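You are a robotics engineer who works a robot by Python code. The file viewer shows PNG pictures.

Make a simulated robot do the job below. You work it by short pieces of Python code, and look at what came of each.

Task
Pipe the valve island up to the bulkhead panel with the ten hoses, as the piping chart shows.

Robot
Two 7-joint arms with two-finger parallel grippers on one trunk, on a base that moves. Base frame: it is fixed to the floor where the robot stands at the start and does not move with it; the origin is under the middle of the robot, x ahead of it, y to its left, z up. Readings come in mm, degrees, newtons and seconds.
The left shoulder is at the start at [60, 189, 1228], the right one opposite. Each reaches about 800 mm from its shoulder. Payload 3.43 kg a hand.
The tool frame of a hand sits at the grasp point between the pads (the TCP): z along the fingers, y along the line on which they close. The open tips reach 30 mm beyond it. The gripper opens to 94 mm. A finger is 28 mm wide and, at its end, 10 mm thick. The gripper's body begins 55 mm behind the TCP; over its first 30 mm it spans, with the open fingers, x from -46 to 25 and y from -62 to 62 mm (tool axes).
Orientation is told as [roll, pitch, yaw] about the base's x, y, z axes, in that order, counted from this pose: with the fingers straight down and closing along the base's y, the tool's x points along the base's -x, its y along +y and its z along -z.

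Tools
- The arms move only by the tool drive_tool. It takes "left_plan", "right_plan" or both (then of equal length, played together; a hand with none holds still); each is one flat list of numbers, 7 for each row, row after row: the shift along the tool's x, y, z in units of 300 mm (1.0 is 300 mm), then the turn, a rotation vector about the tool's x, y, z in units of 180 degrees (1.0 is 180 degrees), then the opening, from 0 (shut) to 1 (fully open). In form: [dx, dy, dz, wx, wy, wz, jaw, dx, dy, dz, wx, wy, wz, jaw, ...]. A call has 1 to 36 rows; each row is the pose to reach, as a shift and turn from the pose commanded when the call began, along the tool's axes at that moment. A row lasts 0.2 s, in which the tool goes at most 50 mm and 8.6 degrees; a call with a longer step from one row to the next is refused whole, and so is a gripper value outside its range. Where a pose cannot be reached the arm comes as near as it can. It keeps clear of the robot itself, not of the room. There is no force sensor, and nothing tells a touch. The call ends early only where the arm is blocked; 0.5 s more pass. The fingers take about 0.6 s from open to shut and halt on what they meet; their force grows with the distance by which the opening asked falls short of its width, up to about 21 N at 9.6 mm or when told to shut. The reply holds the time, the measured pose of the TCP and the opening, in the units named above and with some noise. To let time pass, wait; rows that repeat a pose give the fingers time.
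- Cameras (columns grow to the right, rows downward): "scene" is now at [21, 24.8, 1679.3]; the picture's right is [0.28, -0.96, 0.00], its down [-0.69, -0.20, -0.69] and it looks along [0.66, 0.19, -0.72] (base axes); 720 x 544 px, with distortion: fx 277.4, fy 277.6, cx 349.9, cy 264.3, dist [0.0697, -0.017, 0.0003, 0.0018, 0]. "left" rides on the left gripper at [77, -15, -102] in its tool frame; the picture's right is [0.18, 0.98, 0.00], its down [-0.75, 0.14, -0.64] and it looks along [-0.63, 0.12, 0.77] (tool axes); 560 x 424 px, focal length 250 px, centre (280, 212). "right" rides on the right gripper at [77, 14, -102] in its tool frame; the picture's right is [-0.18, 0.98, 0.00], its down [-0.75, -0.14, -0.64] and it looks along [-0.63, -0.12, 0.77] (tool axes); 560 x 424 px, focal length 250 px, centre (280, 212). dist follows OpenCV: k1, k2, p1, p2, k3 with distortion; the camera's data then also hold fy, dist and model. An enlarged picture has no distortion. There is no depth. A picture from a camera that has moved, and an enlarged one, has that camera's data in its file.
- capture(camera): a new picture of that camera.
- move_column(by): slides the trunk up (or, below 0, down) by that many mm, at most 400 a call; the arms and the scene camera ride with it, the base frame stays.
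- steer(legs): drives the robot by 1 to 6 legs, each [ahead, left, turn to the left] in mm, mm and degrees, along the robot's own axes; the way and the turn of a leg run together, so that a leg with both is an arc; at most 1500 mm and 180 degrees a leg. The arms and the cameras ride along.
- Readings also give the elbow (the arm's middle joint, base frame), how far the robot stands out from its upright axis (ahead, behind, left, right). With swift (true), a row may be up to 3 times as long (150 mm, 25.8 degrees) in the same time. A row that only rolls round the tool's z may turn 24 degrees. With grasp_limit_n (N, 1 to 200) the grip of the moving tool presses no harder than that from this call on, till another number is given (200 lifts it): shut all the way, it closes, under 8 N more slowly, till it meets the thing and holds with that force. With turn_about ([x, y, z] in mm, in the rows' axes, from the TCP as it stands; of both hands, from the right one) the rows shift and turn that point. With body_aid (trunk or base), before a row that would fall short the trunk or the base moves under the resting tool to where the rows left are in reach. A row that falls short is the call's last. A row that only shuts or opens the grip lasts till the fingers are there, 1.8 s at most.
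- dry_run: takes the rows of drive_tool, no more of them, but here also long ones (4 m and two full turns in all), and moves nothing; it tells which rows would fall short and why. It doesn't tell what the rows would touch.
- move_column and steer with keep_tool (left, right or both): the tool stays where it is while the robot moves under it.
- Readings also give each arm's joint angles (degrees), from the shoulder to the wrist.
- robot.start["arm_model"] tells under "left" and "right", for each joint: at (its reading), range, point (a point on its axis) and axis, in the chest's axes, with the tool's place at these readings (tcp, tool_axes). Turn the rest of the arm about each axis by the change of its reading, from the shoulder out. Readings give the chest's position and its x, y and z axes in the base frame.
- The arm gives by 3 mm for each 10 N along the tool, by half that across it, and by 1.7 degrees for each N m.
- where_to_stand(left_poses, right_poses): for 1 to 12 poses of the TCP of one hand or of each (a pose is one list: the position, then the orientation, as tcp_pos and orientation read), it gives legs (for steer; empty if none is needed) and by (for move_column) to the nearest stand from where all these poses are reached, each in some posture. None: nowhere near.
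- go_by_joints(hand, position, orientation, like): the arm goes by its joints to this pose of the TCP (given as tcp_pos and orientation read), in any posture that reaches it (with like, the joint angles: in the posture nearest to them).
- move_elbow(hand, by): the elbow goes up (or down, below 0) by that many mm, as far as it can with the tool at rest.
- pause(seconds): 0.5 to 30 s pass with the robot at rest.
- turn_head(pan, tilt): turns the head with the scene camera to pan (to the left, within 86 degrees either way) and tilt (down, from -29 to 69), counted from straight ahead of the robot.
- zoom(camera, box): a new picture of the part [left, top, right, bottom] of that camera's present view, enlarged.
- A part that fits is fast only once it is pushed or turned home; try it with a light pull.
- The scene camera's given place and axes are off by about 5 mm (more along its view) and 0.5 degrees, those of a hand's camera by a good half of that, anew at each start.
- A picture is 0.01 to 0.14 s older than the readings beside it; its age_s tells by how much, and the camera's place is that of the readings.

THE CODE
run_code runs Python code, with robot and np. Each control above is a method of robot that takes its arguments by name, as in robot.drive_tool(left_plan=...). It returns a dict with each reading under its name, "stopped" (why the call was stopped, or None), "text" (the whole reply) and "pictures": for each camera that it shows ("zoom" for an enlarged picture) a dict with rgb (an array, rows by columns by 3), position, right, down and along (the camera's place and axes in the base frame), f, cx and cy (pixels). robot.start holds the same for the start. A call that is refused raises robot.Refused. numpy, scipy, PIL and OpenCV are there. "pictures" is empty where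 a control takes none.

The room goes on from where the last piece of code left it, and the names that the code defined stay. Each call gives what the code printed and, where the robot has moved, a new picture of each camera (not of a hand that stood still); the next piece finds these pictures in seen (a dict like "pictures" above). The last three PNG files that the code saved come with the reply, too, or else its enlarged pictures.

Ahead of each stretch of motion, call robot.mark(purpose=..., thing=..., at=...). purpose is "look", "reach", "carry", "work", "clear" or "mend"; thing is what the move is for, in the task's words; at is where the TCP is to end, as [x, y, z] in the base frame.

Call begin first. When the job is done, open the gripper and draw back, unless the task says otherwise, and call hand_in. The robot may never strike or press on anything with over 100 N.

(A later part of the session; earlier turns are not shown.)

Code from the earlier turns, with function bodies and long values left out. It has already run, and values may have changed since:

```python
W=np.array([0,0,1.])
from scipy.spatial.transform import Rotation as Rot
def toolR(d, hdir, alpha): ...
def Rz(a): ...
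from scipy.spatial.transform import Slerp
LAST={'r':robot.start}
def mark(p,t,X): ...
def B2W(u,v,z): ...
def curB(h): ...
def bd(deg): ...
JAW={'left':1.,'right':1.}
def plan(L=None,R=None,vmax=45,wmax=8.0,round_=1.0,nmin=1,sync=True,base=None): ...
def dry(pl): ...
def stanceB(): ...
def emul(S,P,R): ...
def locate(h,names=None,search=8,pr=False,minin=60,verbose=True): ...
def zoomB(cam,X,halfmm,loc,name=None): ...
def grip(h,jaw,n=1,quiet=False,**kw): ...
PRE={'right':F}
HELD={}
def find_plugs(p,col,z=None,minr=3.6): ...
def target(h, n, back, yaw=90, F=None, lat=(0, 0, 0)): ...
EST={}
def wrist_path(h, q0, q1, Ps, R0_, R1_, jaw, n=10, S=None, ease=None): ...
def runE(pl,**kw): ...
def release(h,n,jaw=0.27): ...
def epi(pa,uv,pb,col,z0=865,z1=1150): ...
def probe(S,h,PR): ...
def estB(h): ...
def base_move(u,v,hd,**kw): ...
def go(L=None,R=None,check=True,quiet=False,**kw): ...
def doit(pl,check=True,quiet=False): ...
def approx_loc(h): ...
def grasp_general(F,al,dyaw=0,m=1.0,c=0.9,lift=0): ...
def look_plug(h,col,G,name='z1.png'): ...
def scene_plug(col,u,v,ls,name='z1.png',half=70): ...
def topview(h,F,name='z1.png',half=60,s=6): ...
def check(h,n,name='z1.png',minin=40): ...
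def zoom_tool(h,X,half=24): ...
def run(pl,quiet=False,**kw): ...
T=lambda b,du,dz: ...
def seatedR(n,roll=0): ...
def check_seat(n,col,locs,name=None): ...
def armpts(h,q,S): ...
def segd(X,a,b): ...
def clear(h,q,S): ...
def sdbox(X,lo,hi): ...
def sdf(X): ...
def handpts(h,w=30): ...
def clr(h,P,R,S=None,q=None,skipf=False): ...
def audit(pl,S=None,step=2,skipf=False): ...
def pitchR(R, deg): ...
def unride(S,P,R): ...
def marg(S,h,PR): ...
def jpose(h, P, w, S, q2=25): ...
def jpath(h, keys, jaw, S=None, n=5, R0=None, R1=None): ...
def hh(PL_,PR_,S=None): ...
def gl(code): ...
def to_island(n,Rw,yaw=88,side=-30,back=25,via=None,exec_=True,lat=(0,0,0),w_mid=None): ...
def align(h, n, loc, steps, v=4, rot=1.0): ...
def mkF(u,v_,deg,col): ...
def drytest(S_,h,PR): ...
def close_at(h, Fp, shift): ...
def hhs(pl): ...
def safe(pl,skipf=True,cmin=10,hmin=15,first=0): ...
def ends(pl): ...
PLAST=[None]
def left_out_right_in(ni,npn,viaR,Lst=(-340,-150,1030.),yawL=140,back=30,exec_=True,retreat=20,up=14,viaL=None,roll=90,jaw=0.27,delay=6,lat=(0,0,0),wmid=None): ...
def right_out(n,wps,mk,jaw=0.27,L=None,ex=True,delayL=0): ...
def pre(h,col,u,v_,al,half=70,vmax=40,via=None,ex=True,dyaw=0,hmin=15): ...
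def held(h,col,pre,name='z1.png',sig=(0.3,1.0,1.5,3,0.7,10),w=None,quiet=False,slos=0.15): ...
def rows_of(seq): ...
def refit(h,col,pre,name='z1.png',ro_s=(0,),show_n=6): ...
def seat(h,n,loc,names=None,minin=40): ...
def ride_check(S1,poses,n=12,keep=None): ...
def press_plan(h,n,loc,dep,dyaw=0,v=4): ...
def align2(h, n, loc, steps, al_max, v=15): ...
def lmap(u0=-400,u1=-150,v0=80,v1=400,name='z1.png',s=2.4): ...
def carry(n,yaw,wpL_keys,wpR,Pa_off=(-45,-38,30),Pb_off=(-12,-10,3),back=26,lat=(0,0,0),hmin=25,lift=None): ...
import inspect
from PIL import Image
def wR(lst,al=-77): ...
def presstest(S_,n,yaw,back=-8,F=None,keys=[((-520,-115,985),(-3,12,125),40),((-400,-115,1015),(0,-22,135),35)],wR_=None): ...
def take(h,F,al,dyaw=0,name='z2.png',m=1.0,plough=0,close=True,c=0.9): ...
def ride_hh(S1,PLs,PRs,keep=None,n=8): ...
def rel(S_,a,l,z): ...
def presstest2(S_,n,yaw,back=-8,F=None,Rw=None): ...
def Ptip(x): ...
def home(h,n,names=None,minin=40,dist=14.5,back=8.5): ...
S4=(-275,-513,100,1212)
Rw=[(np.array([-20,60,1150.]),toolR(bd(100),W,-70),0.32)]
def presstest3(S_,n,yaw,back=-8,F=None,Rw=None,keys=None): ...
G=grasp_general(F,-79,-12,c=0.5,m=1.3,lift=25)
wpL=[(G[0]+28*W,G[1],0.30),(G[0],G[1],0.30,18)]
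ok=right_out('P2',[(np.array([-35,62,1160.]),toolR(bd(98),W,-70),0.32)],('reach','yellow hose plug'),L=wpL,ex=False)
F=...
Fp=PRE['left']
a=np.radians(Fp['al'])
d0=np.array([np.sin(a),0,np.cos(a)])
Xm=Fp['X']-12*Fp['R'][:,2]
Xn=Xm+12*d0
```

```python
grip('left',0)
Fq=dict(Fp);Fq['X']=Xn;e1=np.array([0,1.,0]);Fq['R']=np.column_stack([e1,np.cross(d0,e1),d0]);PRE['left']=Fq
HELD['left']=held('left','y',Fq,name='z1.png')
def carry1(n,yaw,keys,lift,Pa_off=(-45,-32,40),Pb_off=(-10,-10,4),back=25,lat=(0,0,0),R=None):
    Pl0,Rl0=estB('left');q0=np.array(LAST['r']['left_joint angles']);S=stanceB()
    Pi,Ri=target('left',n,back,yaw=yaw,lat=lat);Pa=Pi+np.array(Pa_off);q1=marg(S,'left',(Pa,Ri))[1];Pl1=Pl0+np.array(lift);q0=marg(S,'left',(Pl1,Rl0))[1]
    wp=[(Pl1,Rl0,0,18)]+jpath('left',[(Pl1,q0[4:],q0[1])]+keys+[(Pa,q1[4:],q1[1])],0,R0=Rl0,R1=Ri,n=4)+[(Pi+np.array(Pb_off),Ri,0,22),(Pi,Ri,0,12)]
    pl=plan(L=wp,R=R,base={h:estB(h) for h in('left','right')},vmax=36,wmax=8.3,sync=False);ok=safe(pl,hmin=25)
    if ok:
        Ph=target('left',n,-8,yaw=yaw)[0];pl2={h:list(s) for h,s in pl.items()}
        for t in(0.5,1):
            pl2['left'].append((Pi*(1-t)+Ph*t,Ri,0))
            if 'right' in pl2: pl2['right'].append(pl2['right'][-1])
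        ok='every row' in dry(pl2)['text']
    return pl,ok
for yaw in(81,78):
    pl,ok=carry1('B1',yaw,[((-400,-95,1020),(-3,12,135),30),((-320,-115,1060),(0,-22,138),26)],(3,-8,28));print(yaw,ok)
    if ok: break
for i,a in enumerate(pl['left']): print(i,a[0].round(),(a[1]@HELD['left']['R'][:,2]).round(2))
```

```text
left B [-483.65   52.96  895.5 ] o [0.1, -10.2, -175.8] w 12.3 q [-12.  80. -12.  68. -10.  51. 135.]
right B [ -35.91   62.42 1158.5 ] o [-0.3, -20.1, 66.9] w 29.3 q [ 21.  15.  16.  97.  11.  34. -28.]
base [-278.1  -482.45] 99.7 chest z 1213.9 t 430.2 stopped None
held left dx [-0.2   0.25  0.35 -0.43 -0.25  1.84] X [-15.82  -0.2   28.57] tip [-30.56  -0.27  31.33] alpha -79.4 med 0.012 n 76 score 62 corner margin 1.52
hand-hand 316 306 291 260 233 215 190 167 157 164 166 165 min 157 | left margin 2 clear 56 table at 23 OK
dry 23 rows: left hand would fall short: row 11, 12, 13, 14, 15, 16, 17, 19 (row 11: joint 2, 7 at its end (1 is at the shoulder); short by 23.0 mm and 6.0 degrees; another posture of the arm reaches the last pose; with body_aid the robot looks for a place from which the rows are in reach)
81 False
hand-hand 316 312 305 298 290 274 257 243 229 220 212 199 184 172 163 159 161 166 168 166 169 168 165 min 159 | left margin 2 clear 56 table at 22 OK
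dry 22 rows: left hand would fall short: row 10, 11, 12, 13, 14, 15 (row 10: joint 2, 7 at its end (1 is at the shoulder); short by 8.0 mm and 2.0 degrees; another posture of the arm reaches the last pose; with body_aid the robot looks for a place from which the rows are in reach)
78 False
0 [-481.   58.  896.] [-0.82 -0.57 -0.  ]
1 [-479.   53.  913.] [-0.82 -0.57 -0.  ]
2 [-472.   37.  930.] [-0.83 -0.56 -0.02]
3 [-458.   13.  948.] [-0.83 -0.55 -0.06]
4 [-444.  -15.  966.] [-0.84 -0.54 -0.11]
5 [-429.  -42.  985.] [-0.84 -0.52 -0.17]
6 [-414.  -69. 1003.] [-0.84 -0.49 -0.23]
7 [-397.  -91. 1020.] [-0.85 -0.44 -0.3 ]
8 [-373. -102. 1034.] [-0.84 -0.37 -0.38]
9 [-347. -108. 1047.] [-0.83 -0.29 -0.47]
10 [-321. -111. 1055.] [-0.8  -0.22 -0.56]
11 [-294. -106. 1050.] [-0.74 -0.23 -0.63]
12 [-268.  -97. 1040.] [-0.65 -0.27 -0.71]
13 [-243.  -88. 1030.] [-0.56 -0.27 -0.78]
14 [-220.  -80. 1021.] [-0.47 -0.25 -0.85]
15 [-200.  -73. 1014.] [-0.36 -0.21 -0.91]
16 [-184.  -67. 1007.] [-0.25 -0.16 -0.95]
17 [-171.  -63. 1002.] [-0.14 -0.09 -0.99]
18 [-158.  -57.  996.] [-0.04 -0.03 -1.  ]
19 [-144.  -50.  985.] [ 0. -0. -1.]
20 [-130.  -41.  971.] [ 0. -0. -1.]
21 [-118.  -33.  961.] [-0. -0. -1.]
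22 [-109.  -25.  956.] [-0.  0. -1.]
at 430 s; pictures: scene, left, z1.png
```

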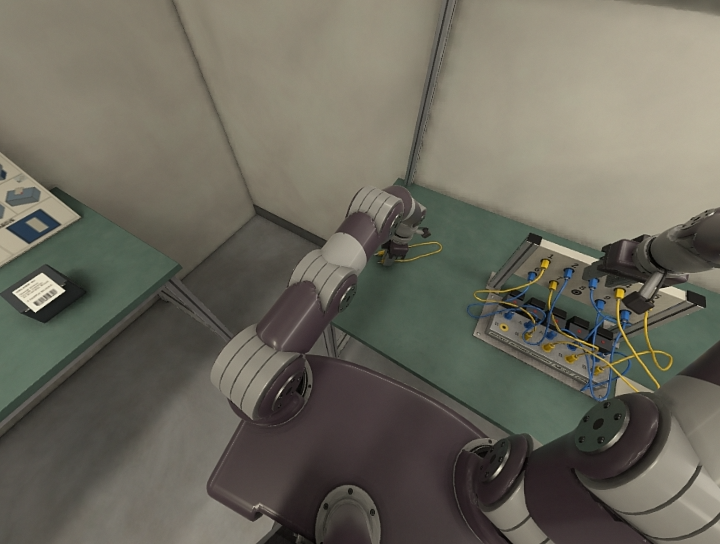

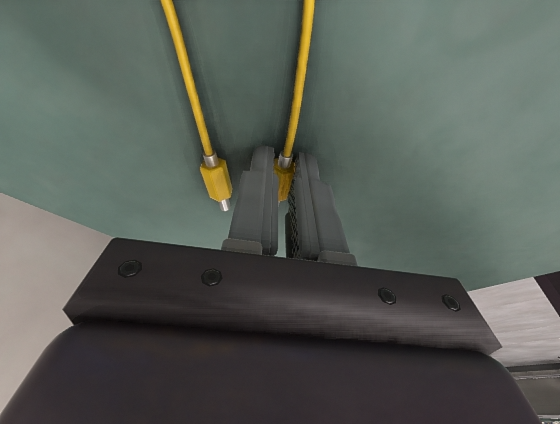

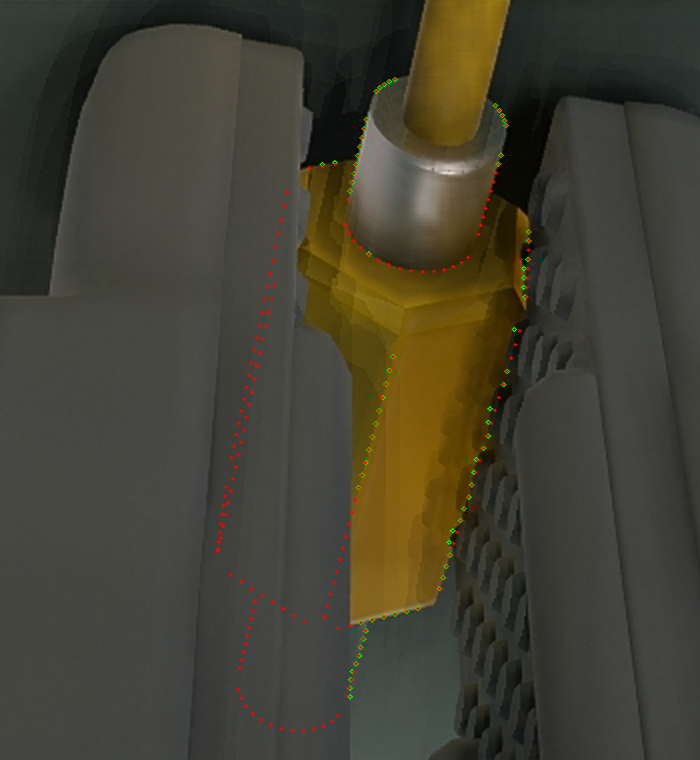

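```python
done=False
for keys in ([((-425,-70,1010),(-3,12,135),30),((-345,-95,1025),(0,-22,138),30)],[((-435,-60,1000),(-3,12,130),34),((-360,-80,1015),(0,-22,134),34)]):
  for yaw,Pa_off in((80,(-48,-26,42)),(78,(-50,-24,45)),(76,(-50,-24,45))):
    pl,ok=carry1('B1',yaw,keys,(3,-8,28),Pa_off=Pa_off,Pb_off=(-10,-7,5));print(yaw,ok)
    if ok: done=True;break
  if done: break
if ok:
    mark('carry','yellow hose to valve port B1',B2W(*pl['left'][-1][0]));runE(pl);l=check('left','B1')
    ls=locate('scene',minin=40,verbose=False);pB=zoomB('scene',np.array([-300,40,900.]),260,ls,'z2.png');print(np.round(find_plugs(pB,'y')))
```

```text
hand-hand 316 312 307 303 298 284 268 250 233 218 201 185 173 166 162 162 165 166 163 166 165 163 min 162 | left margin 2 clear 56 table at 21 OK
dry 21 rows: every row is in reach
dry 23 rows: every row is in reach
80 True
left B [-110.38  -24.98  955.7 ] o [1.4, 79.6, -129.1] w 0.0 q [-65.  61.  33.  69.  49. -68. 168.]
right B [ -35.67   62.21 1158.5 ] o [-0.3, -20.0, 66.9] w 29.3 q [ 21.  19.   7. 102.  11.  33. -28.]
base [-278.1  -482.45] 99.7 chest z 1211.3 t 435.3 stopped None
  err left [-2.12 -0.18 -0.11] [ 0.22 -0.04  0.92]
held left dx [0. 0. 0. 0. 0. 0.] X [-15.43   0.    28.75] tip [-30.15   0.    31.62] alpha -79.0 med 9.000 n 0 score 0 corner margin 1.16
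left ['P6', 'A2', 'B2', 'P7', 'A3', 'B3', 'P8', 'A4', 'B4', 'P9', 'B5'] rms 0.004 TCP [-107.56  -24.42  957.23] | -reading [2.82 0.56 1.53] [ 0.17 -0.1  -0.66] | -camgiven [ 1.42 -1.46  0.9 ] [ 0.02 -0.1  -0.55]
port B1 tip lateral [1.   0.94 0.  ] depth -11.95 tilt [ 0.76 -0.46  0.  ]
[]
at 435 s; pictures: scene, left, z1.png, z2.png
```

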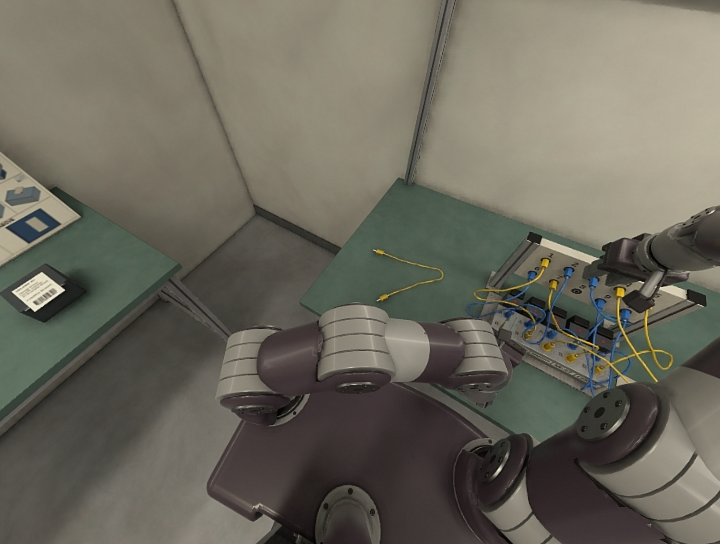

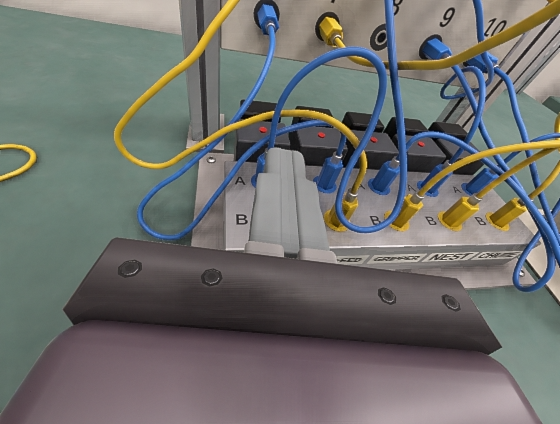

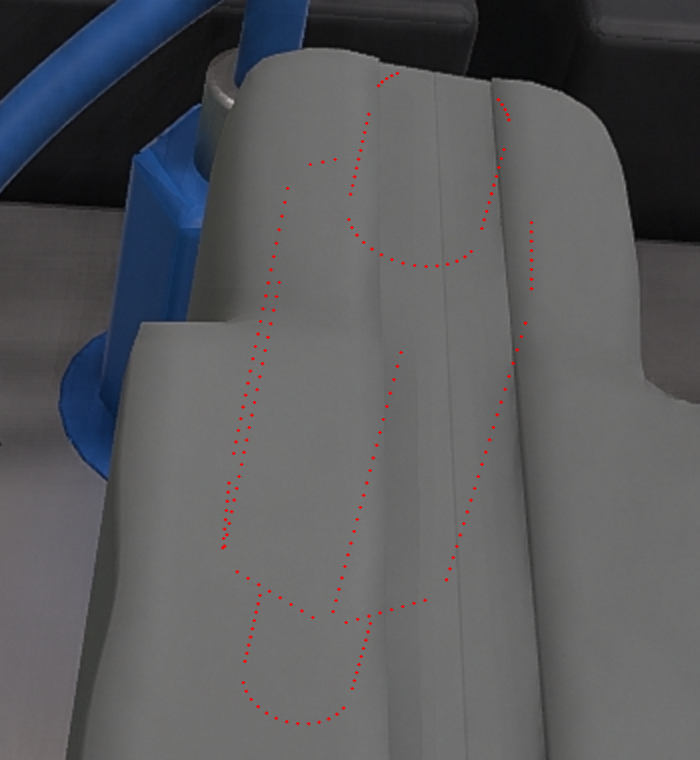

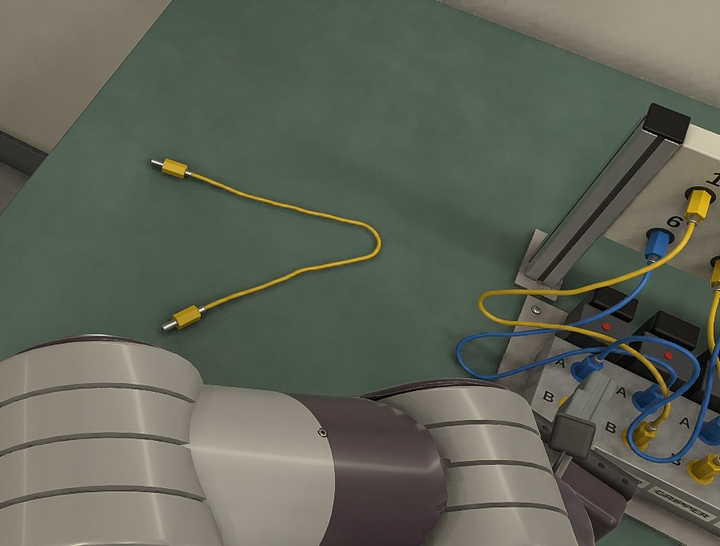

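```python
print([round(float(a[2]),4) for a in pl['left']]);print(JAW)
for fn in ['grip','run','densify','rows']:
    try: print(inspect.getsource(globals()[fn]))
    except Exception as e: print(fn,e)
print(LAST['r']['text'][:900])
for i,a in enumerate(pl['left']): print(i,a[0].round(),(a[1]@Fq['R'][:,2]).round(2),marg(stanceB(),'left',a[:2])[1].round())
Fa=scene_plug('y',-440,-80,ls,'z1.png',half=70);Fb=scene_plug('y',-525,70,ls,'z2.png',half=70)
```

```text
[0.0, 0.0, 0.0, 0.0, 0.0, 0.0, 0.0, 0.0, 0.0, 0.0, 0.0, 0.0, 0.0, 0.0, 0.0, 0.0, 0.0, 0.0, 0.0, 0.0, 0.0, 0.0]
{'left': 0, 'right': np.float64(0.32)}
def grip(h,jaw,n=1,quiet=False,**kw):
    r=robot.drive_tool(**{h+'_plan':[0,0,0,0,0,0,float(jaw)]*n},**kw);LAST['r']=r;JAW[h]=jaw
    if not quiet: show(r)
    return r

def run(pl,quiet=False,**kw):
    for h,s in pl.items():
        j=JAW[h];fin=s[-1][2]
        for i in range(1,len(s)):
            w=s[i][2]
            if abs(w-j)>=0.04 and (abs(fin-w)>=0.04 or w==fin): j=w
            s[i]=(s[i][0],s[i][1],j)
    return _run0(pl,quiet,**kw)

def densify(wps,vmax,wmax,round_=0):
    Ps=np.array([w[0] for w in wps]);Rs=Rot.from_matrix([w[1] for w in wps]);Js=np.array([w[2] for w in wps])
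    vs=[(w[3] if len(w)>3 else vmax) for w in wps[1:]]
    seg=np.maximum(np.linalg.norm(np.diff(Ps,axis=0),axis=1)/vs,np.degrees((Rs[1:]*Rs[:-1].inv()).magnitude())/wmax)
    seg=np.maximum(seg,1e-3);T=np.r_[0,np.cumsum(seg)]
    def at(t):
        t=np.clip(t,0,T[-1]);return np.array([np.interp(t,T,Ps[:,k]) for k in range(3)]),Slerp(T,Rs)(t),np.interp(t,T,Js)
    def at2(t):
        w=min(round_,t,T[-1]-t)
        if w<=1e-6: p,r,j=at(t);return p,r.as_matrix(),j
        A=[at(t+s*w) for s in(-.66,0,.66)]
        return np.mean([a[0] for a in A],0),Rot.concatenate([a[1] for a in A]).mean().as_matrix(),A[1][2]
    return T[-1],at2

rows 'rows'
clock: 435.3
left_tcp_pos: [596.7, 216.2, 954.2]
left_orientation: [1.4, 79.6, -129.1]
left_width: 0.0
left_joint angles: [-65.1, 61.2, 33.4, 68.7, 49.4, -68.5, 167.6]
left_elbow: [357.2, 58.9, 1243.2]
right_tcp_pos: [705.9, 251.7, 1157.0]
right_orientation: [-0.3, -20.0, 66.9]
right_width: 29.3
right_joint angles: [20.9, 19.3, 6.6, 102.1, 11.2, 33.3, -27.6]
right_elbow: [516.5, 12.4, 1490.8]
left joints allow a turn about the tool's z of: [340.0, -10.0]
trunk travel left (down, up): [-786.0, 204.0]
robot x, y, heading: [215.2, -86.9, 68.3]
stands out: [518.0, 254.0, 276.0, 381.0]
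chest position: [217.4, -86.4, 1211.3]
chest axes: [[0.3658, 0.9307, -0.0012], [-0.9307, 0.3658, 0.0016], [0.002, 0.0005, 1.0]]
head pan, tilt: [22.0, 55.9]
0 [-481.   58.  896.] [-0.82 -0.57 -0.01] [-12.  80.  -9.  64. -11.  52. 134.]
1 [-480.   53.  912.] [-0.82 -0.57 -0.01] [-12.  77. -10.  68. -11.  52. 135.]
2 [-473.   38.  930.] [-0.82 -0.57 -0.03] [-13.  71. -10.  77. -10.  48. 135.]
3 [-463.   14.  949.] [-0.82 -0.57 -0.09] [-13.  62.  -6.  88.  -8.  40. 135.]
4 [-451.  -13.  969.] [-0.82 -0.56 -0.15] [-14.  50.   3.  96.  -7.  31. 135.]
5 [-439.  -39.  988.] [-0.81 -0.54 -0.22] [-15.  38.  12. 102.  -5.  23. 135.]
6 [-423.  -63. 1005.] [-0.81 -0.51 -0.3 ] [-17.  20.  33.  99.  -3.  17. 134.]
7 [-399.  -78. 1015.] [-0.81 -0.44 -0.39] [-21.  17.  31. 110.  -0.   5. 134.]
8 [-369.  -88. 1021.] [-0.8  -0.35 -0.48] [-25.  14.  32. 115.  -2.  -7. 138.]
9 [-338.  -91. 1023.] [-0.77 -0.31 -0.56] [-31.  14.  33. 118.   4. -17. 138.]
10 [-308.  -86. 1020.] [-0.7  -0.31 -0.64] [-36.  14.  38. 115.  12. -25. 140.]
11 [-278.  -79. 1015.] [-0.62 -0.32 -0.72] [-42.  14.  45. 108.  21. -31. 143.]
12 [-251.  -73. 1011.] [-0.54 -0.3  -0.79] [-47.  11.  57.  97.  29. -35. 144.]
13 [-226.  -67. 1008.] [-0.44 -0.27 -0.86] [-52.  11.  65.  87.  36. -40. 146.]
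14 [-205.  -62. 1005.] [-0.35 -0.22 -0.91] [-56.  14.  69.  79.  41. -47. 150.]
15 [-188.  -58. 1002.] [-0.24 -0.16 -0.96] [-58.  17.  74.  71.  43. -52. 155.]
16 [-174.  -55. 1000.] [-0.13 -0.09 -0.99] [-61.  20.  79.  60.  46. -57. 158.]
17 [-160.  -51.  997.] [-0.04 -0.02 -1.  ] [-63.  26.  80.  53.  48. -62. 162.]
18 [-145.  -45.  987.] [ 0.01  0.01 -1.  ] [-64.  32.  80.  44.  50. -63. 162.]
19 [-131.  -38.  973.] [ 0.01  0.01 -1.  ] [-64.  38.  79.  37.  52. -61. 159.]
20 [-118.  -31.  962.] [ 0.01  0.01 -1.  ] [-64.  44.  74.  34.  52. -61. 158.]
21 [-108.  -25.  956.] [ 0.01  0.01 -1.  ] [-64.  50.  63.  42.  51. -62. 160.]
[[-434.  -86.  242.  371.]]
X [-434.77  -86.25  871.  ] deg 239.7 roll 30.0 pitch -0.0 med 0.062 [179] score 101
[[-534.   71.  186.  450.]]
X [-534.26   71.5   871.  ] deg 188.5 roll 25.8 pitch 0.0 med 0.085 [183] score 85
at 435 s; pictures: z1.png, z2.png
```

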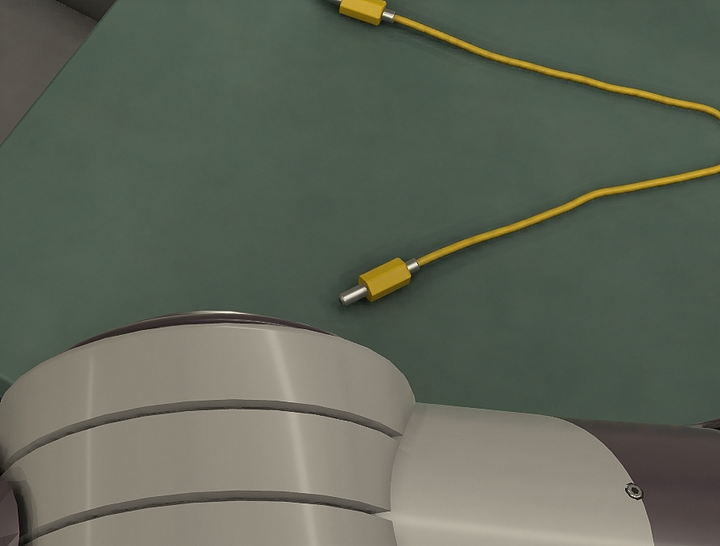

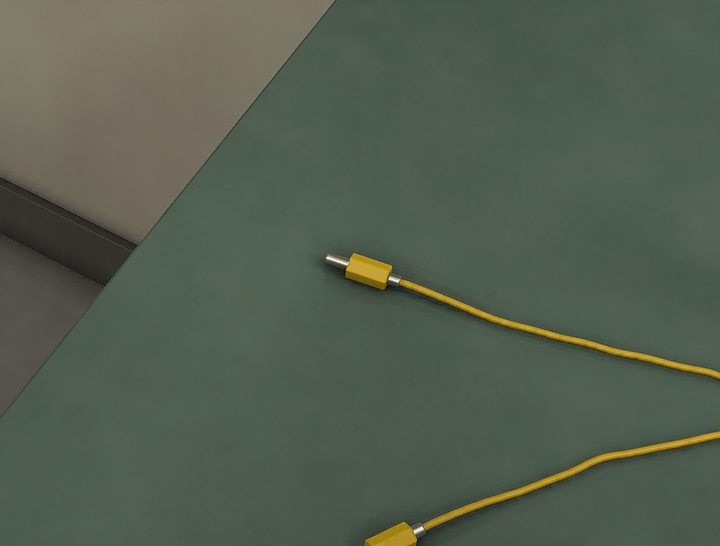

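```python
Pl0,Rl0=estB('left');q0=np.array(LAST['r']['left_joint angles'])
for dy in(-8,-12):
    G=grasp_general(Fa,-78,dy,c=0.5,m=1.3);print(dy,marg(stanceB(),'left',G))
G=grasp_general(Fa,-78,-8,c=0.5,m=1.3,lift=25);Pu=G[0]+45*W;q1=marg(stanceB(),'left',(Pu,G[1]))[1]
P1_=Pl0+np.array([-45,-25,40]);qa=marg(stanceB(),'left',(P1_,Rl0))[1]
wp=[(P1_,Rl0,0.15,30)]+jpath('left',[(P1_,qa[4:],qa[1]),((-330,-85,1020),(0,-22,142),30),((-395,-85,1005),(-3,12,155),26),(Pu,q1[4:],q1[1])],0.32,R0=Rl0,R1=G[1],n=4)+[(G[0],G[1],0.32,18)]
pl=plan(L=wp,base={'left':(Pl0,Rl0)},vmax=42,wmax=8.3);ok=safe(pl)
if ok:
    mark('mend','yellow hose plug that slipped',B2W(*(G[0]-25*W)));runE(pl);F=look_plug('left','y',Fa);topview('left',F,'z2.png')
```

```text
-8 (np.float64(12.968794393986848), array([-19.97,  38.  ,  49.87,  61.03,  -8.4 ,  42.03, 158.72]))
-12 (np.float64(15.331916768953704), array([-20.39,  41.  ,  42.29,  68.24,  -9.95,  39.15, 156.67]))
hand-hand 163 163 163 166 163 162 163 168 178 191 205 217 229 245 259 272 265 263 266 270 min 162 | left margin 11 clear 56 table at 0 OK
dry 19 rows: left hand would fall short: row 13, 14, 15, 16, 17, 18, 19 (row 13: the arm can't take that pose from this posture; short by 4.0 mm and 2.0 degrees; another posture of the arm reaches the last pose; with body_aid the robot looks for a place from which the rows are in reach)
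at 435 s; pictures: scene
```

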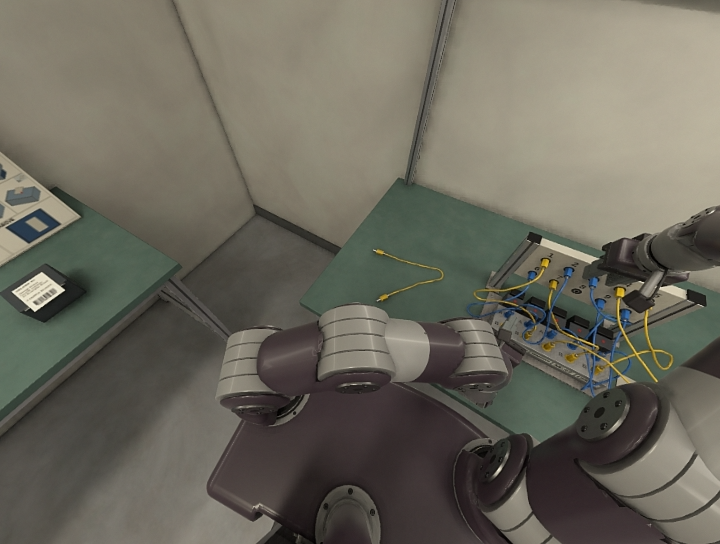

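```python
cands=[]
for dy in(-10,):
    G=grasp_general(Fa,-78,dy,c=0.5,m=1.3,lift=25);Pu=G[0]+45*W;q1=marg(stanceB(),'left',(Pu,G[1]))[1]
    cands.append(wrist_path('left',qa,q1,[P1_,np.array([-280,-85,1020.]),np.array([-390,-85,1005.]),Pu],Rl0,G[1],0.32))
    for k in ([((-330,-85,1020),(0,-22,138),20),((-395,-85,1005),(-3,12,145),20)],[((-330,-85,1020),(8,-22,138),16),((-395,-85,1005),(0,10,145),16)],[((-330,-85,1020),(-6,-22,142),20),((-395,-85,1005),(-10,12,150),20)]):
        cands.append(jpath('left',[(P1_,qa[4:],qa[1])]+k+[(Pu,q1[4:],q1[1])],0.32,R0=Rl0,R1=G[1],n=4))
for c_ in cands:
    pl=plan(L=[(P1_,Rl0,0.15,30)]+c_+[(G[0],G[1],0.32,18)],base={'left':(Pl0,Rl0)},vmax=42,wmax=8.3);ok=safe(pl)
    if ok: break
if ok:
    mark('mend','yellow hose plug that slipped',B2W(*(G[0]-25*W)));runE(pl);F=look_plug('left','y',Fa);topview('left',F,'z2.png')
```

```text
hand-hand 163 163 163 164 158 157 157 163 174 191 212 234 252 265 262 262 265 269 min 157 | left margin 10 clear 56 table at 0 OK
dry 17 rows: left hand would fall short: row 11 (row 11: the arm can't take that pose from this posture; short by 24.0 mm and 6.0 degrees; another posture of the arm reaches the last pose; with body_aid the robot looks for a place from which the rows are in reach)
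hand-hand 163 163 163 166 163 163 165 170 180 192 206 217 228 242 255 268 264 262 265 269 min 163 | left margin 11 clear 56 table at 0 OK
dry 19 rows: left hand would fall short: row 13, 14, 15, 16, 17, 18, 19 (row 13: the arm can't take that pose from this posture; short by 4.0 mm and 2.0 degrees; another posture of the arm reaches the last pose; with body_aid the robot looks for a place from which the rows are in reach)
hand-hand 163 163 163 166 164 163 165 171 180 194 209 222 236 251 262 273 264 262 265 269 min 163 | left margin 9 clear 56 table at 0 OK
dry 19 rows: every row is in reach
left B [-422.45  -72.06  920.4 ] o [0.1, -12.1, -160.7] w 30.5 q [-21.  55.   5.  97. -10.  34. 160.]
right B [ -35.79   62.61 1158.4 ] o [-0.5, -20.2, 66.9] w 29.3 q [ 21.  16.  14.  98.  11.  34. -28.]
base [-278.1  -482.45] 99.7 chest z 1214.2 t 439.9 stopped None
  err left [ 0.28 -3.21 -0.76] [-0.14 -0.01  1.05]
X [-434.95  -83.64  870.58] deg 239.0 roll 29.7 pitch -0.4 med 0.009 [158] score 153
at 440 s; pictures: scene, left, z1.png, z2.png
```

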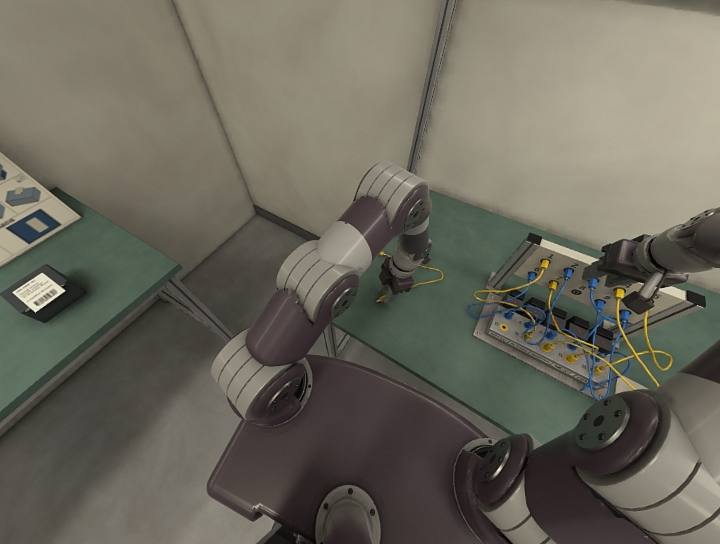

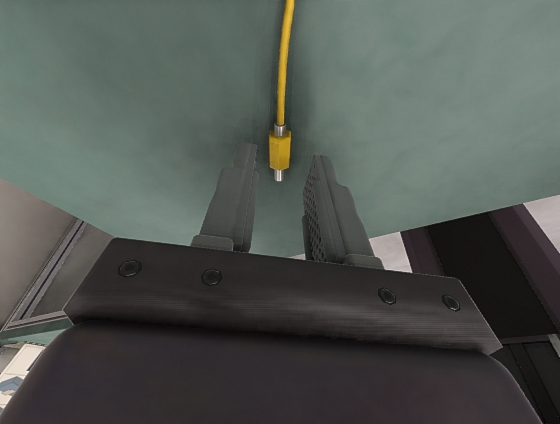

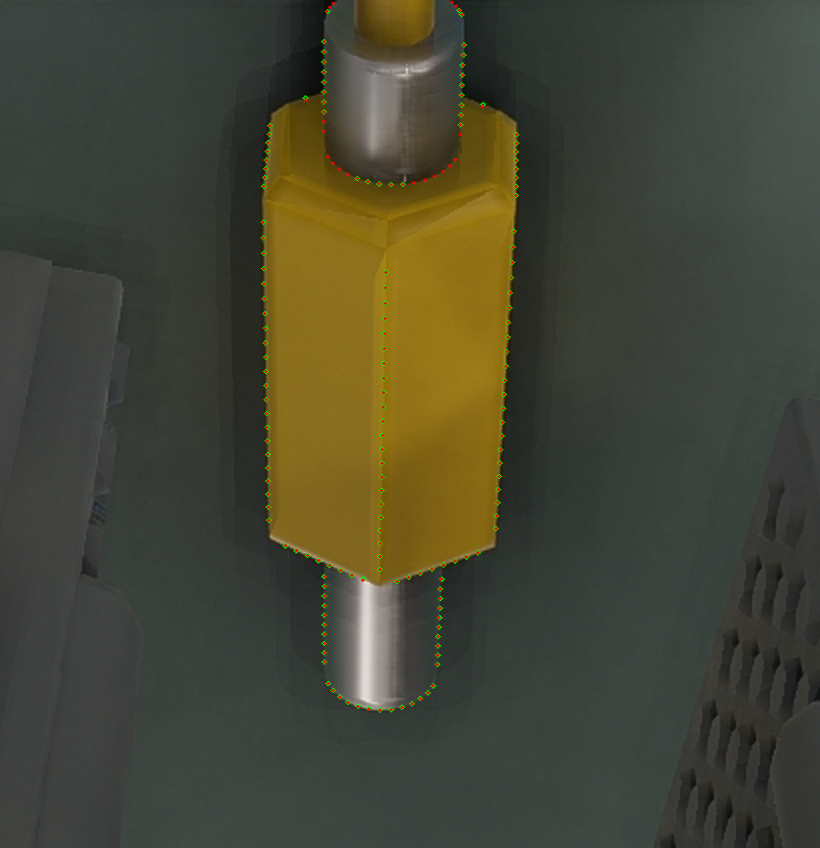

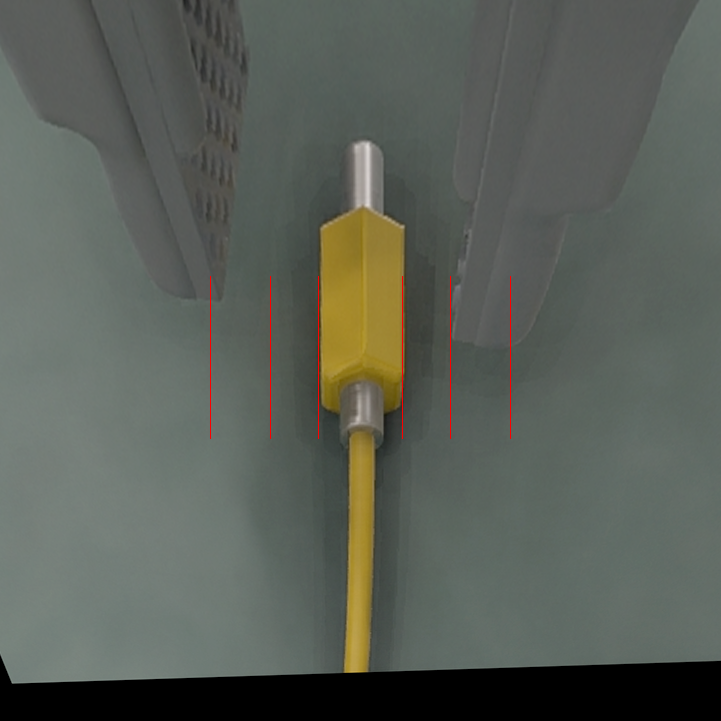

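```python
print(marg(stanceB(),'left',grasp_general(F,-78,-5)))
take('left',F,-78,dyaw=-5,c=1.1,m=1.3,close=False)
Fp=PRE['left'];a=np.radians(Fp['al']);d0=np.array([np.sin(a),0,np.cos(a)]);Xn=Fp['X']-12*Fp['R'][:,2]+12*d0;Xn[1]=0
grip('left',0,n=2)
Fq=dict(Fp);Fq['X']=Xn;Fq['R']=np.column_stack([e1,np.cross(d0,e1),d0]);PRE['left']=Fq
HELD['left']=held('left','y',Fq,name='z1.png')
Pl0,Rl0=estB('left')
mark('carry','yellow hose to valve port B1',B2W(*target('left','B1',25,yaw=80)[0]))
go(L=[(Pl0+np.array([0,0,14]),Rl0,0,14),(Pl0+np.array([4,2,55]),Rz(-8)@Rl0,0,22)])
HELD['left']=held('left','y',Fq,name='z2.png')
```

```text
(np.float64(12.12879471065105), array([-19.53,  38.  ,  51.57,  58.64,  -7.53,  42.46, 159.87]))
dry 2 rows: every row is in reach
inhand left dx [-0.49 -0.34 -0.75 -0.13  0.36 -0.07] X [-14.66   0.49  29.57] tip [-29.27   1.89  32.64] alpha -78.1 med 0.008 n 164 score 158
left B [-423.26  -69.97  894.5 ] o [-0.1, -11.6, -156.7] w 12.1 q [-20.  59.   6.  95.  -9.  32. 163.]
right B [ -35.74   62.52 1158.4 ] o [-0.5, -20.2, 66.9] w 29.3 q [ 21.  16.  14.  98.  11.  34. -28.]
base [-278.1  -482.45] 99.7 chest z 1214.2 t 441.7 stopped None
held left dx [-0.2   0.69  0.81 -1.21 -0.33  1.7 ] X [-15.64  -0.2   29.07] tip [-30.38  -0.28  31.85] alpha -79.3 med 0.013 n 82 score 68 corner margin 1.44
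dry 3 rows: every row is in reach
left B [-420.19  -67.52  950.2 ] o [-0.2, -11.6, -164.6] w 12.1 q [-21.  51.   4.  99. -11.  36. 157.]
right B [ -35.76   62.74 1158.3 ] o [-0.5, -20.2, 66.9] w 29.3 q [ 21.  16.  14.  98.  11.  34. -28.]
base [-278.1  -482.45] 99.7 chest z 1214.2 t 442.9 stopped None
  err left [-0.73 -3.48 -1.08] [0.12 0.16 0.75]
held left dx [-0.19  0.68  0.81 -1.02 -0.23  1.77] X [-15.64  -0.19  29.08] tip [-30.37  -0.25  31.9 ] alpha -79.2 med 0.029 n 78 score 57 corner margin 1.44
at 443 s; pictures: scene, left, z1.png, z2.png
```

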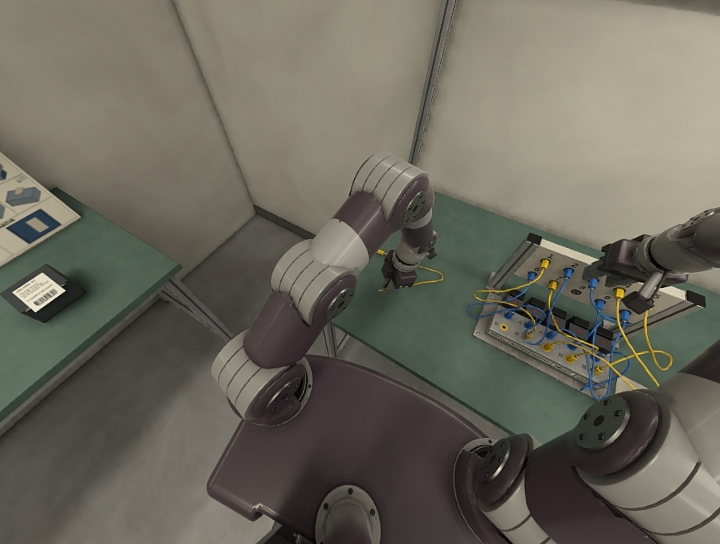

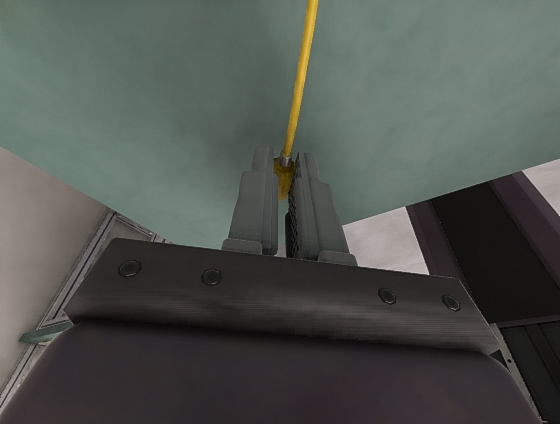

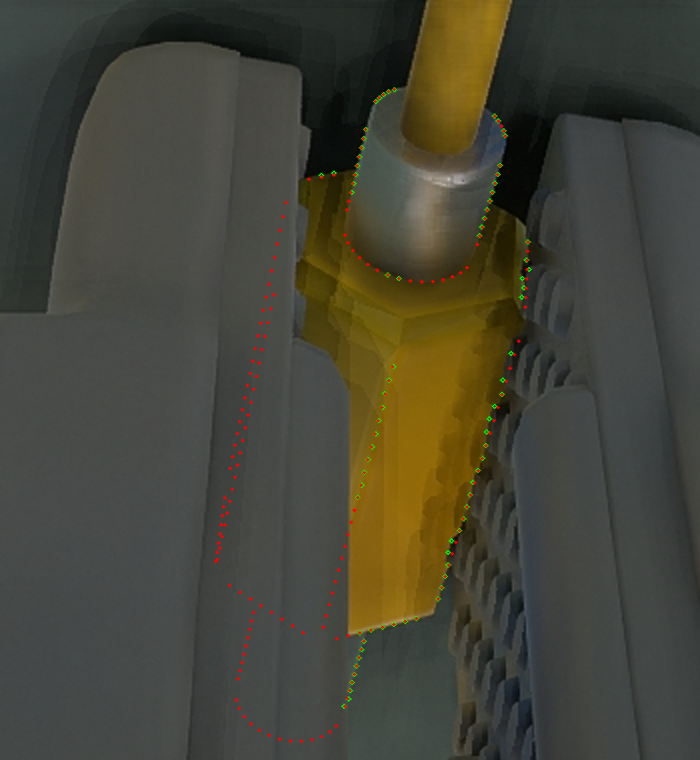

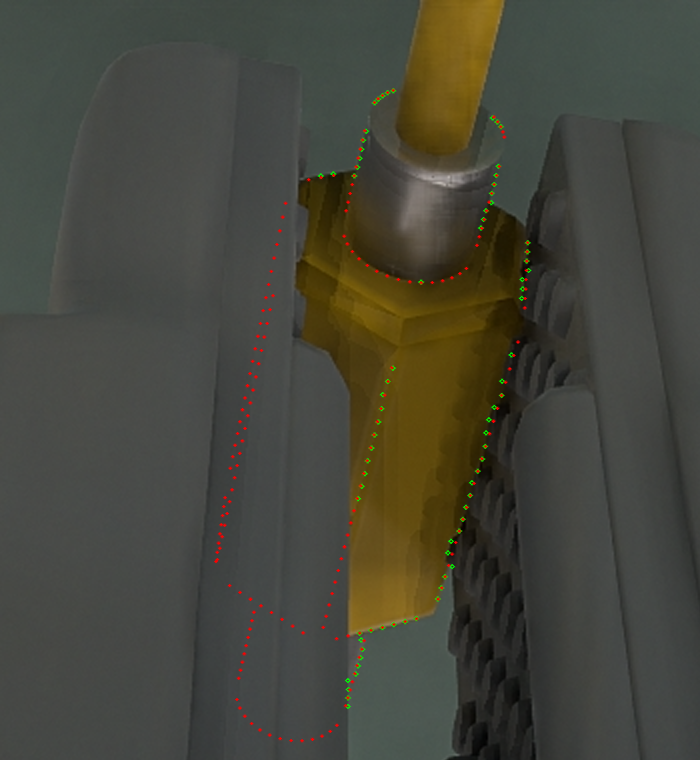

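```python
def carry2(n,yaw,keys,Pa_off=(-48,-26,42),Pb_off=(-10,-7,5),back=25,lat=(0,0,0),vmax=28,wmax=6.8):
    Pl0,Rl0=estB('left');q0=np.array(LAST['r']['left_joint angles']);S=stanceB()
    Pi,Ri=target('left',n,back,yaw=yaw,lat=lat);Pa=Pi+np.array(Pa_off);q1=marg(S,'left',(Pa,Ri))[1]
    wp=jpath('left',[(Pl0,q0[4:],q0[1])]+keys+[(Pa,q1[4:],q1[1])],0,R0=Rl0,R1=Ri,n=4)+[(Pi+np.array(Pb_off),Ri,0,20),(Pi,Ri,0,12)]
    pl=plan(L=wp,base={'left':(Pl0,Rl0)},vmax=vmax,wmax=wmax);ok=safe(pl,hmin=25)
    if ok:
        Ph=target('left',n,-8,yaw=yaw)[0];pl2={'left':list(pl['left'])+[(Pi*(1-t)+Ph*t,Ri,0) for t in(0.5,1)]}
        ok='every row' in dry(pl2)['text']
    return pl,ok
for keys in ([((-400,-75,990),(-3,12,145),30),((-345,-88,1015),(0,-22,140),30)],[((-410,-72,990),(-3,12,140),30),((-350,-90,1020),(0,-22,138),30)]):
    pl,ok=carry2('B1',80,keys);print(ok)
    if ok: break
if ok:
    s=pl['left'];k=int(np.argmin([abs(a[0][0]+300) for a in s]))
    runE({'left':s[:k+1]});H_=held('left','y',PRE['left'],name='z2.png')
    if LAST['r']['left_width']>11.5 and H_['med']<0.05 and np.linalg.norm(H_['X']-HELD['left']['X'])<1:
        runE({'left':s[k:]});l=check('left','B1')
        ls=locate('scene',minin=40,verbose=False);pB=zoomB('scene',np.array([-300,40,900.]),260,ls,'z3.png')
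```

```text
hand-hand 258 265 268 258 247 235 227 217 204 190 179 171 166 163 163 165 167 164 164 166 165 163 min 163 | left margin 8 clear 56 table at 21 OK
dry 21 rows: every row is in reach
dry 23 rows: every row is in reach
True
left B [-338.29  -86.53 1013.4 ] o [-20.3, 24.5, 178.1] w 12.0 q [-31.  -3.  60.  99.   8.  -8. 137.]
right B [ -35.87   61.97 1158.7 ] o [-0.5, -20.2, 66.9] w 29.3 q [ 21.  22.  -0. 105.  11.  34. -28.]
base [-278.1  -482.45] 99.7 chest z 1202.0 t 445.6 stopped None
  err left [-49.42  -9.47   3.51] [-8.    6.52 -6.62]
held left dx [-0.12  0.55  0.67 -0.53  0.17  1.09] X [-15.48  -0.12  29.18] tip [-30.18  -0.07  32.13] alpha -78.7 med 0.022 n 74 score 56 corner margin 1.29
left B [-159.86  -65.61  931.5 ] o [-11.6, 69.5, -149.5] w 12.0 q [-62.  35.  72.  60.  40. -59. 166.]
right B [ -35.46   62.46 1158.3 ] o [-0.5, -20.2, 66.9] w 29.3 q [ 21.  22.  -0. 105.  11.  34. -27.]
base [-278.1  -482.45] 99.7 chest z 1204.0 t 448.5 stopped None
  err left [-51.51 -40.36 -24.34] [-8.01  6.32 -6.89]
held left dx [-0.12  0.61  0.71 -1.19  0.1   0.73] X [-15.53  -0.12  29.13] tip [-30.27  -0.09  31.91] alpha -79.3 med 0.030 n 77 score 57 corner margin 1.34
left ['A1', 'B1', 'A2', 'B2', 'B3', 'A4', 'B4', 'A5', 'B5'] rms 0.005 TCP [-160.39  -65.47  934.  ] | -reading [-0.54  0.14  2.5 ] [ 0.12 -0.14 -0.55] | -camgiven [ 1.1  -2.15  2.15] [ 0.01  0.04 -0.41]
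port B1 tip lateral [-53.06 -45.89   0.  ] depth 15.24 tilt [-7.65  6.42  0.  ]
at 448 s; pictures: scene, left, z2.png, z1.png, z3.png
```

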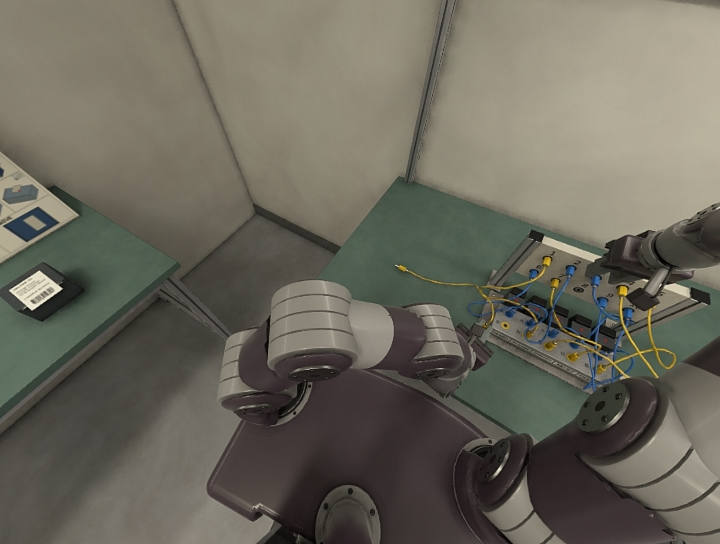

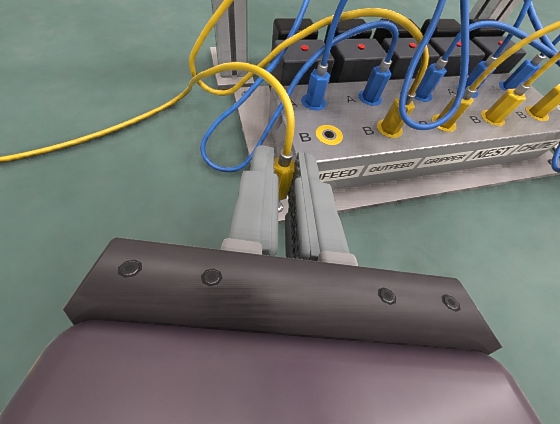

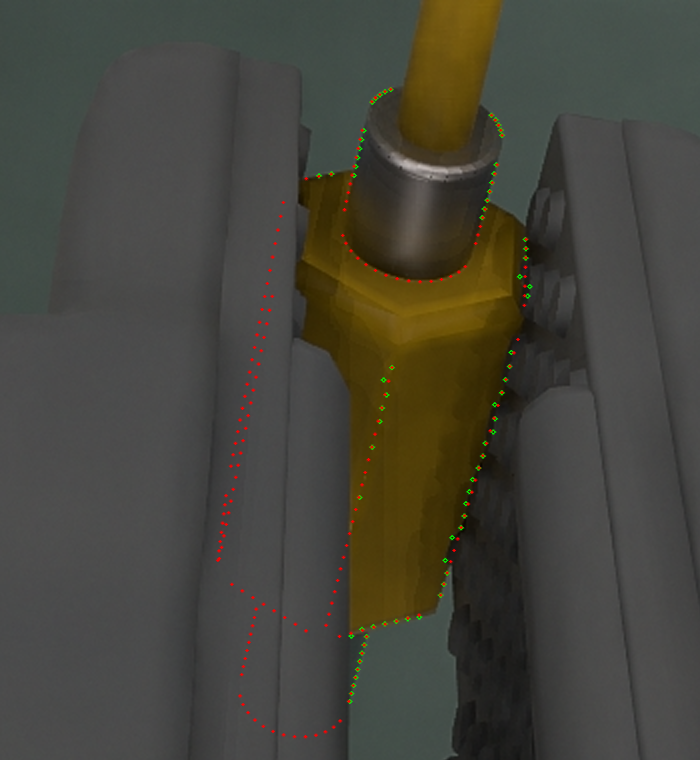

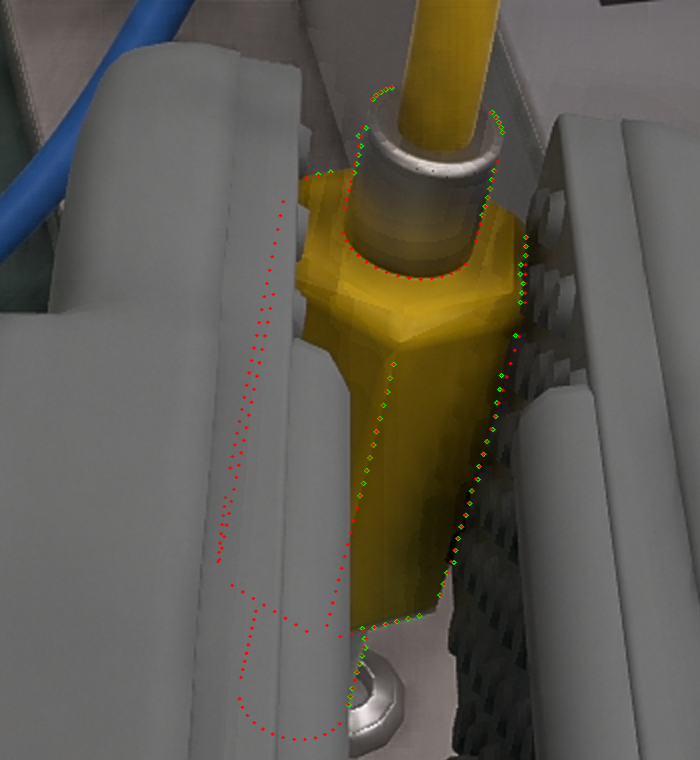

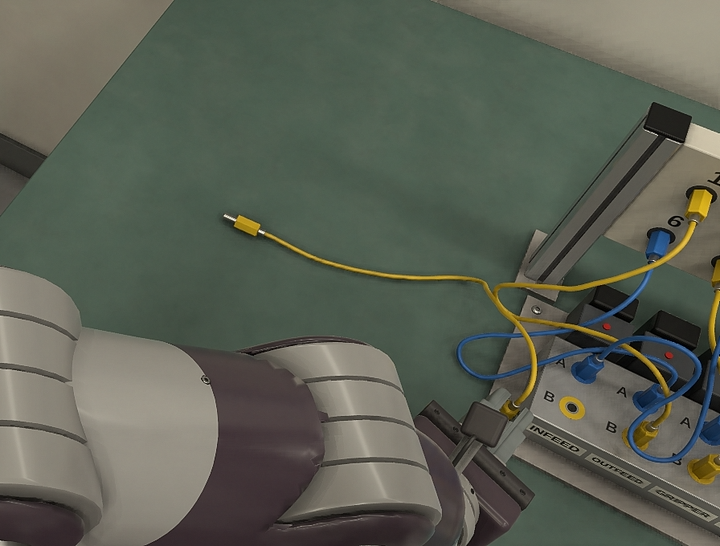

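```python
def runE(pl,**kw):
    r=run(pl,**kw)
    for h,s in pl.items():
        e=np.linalg.norm(curB(h)[0]-s[-1][0])
        if r['stopped'] or e>14: EST.pop(h,None);print('!! fell short',h,round(e),r['text'][:300])
        else: EST[h]=s[-1][:2]
    return r
Pi,Ri=target('left','B1',23,yaw=80);P0,R0c=l['P'],l['Rt']
Rm=Slerp([0,1],Rot.from_matrix([R0c,Ri]))(0.55).as_matrix()
pl=plan(L=[(P0+np.array([6,8,34]),Rm,0,20),(Pi+np.array([-22,-16,14]),Ri,0,20),(Pi+np.array([-6,-4,3]),Ri,0,14),(Pi,Ri,0,10)],base={'left':(P0,R0c)},round_=0.7,wmax=6)
for a in pl['left']: print((a[0]+a[1]@HELD['left']['tip']).round())
if safe(pl,cmin=5):
    mark('carry','yellow hose to valve port B1',B2W(*Pi));r=runE(pl);l=check('left','B1')
```

```text
[-157.  -46.  895.]
[-153.  -40.  914.]
[-147.  -33.  928.]
[-133.  -21.  931.]
[-121.  -12.  928.]
[-112.   -5.  922.]
[-104.    0.  918.]
hand-hand 204 193 182 174 169 167 165 min 165 | left margin 9 clear 41 table at 0 OK
dry 6 rows: every row is in reach
left B [-109.13  -24.34  950.6 ] o [-3.2, 79.0, -133.8] w 12.0 q [-65.  50.  60.  46.  52. -63. 160.]
right B [ -35.58   62.27 1158.4 ] o [-0.3, -20.1, 66.9] w 29.3 q [ 21.  22.  -0. 105.  11.  34. -27.]
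base [-278.1  -482.45] 99.7 chest z 1204.0 t 450.3 stopped None
  err left [-0.82  1.05 -3.05] [-0.22  0.55  0.74]
held left dx [-0.15  0.51  0.65 -0.97  0.04  0.63] X [-15.45  -0.15  29.21] tip [-30.18  -0.14  32.05] alpha -79.1 med 0.021 n 78 score 60 corner margin 1.27
left ['P7', 'A3', 'B3', 'P8', 'A4', 'B4', 'P9', 'B5'] rms 0.004 TCP [-108.22  -25.35  953.15] | -reading [ 0.91 -1.02  2.55] [ 0.07 -0.07 -0.69] | -camgiven [ 1.26 -3.06  1.87] [-0.01  0.01 -0.49]
port B1 tip lateral [-0.24  0.1   0.  ] depth -7.46 tilt [ 0.08  0.51 -0.  ]
at 450 s; pictures: scene, left, z1.png
```

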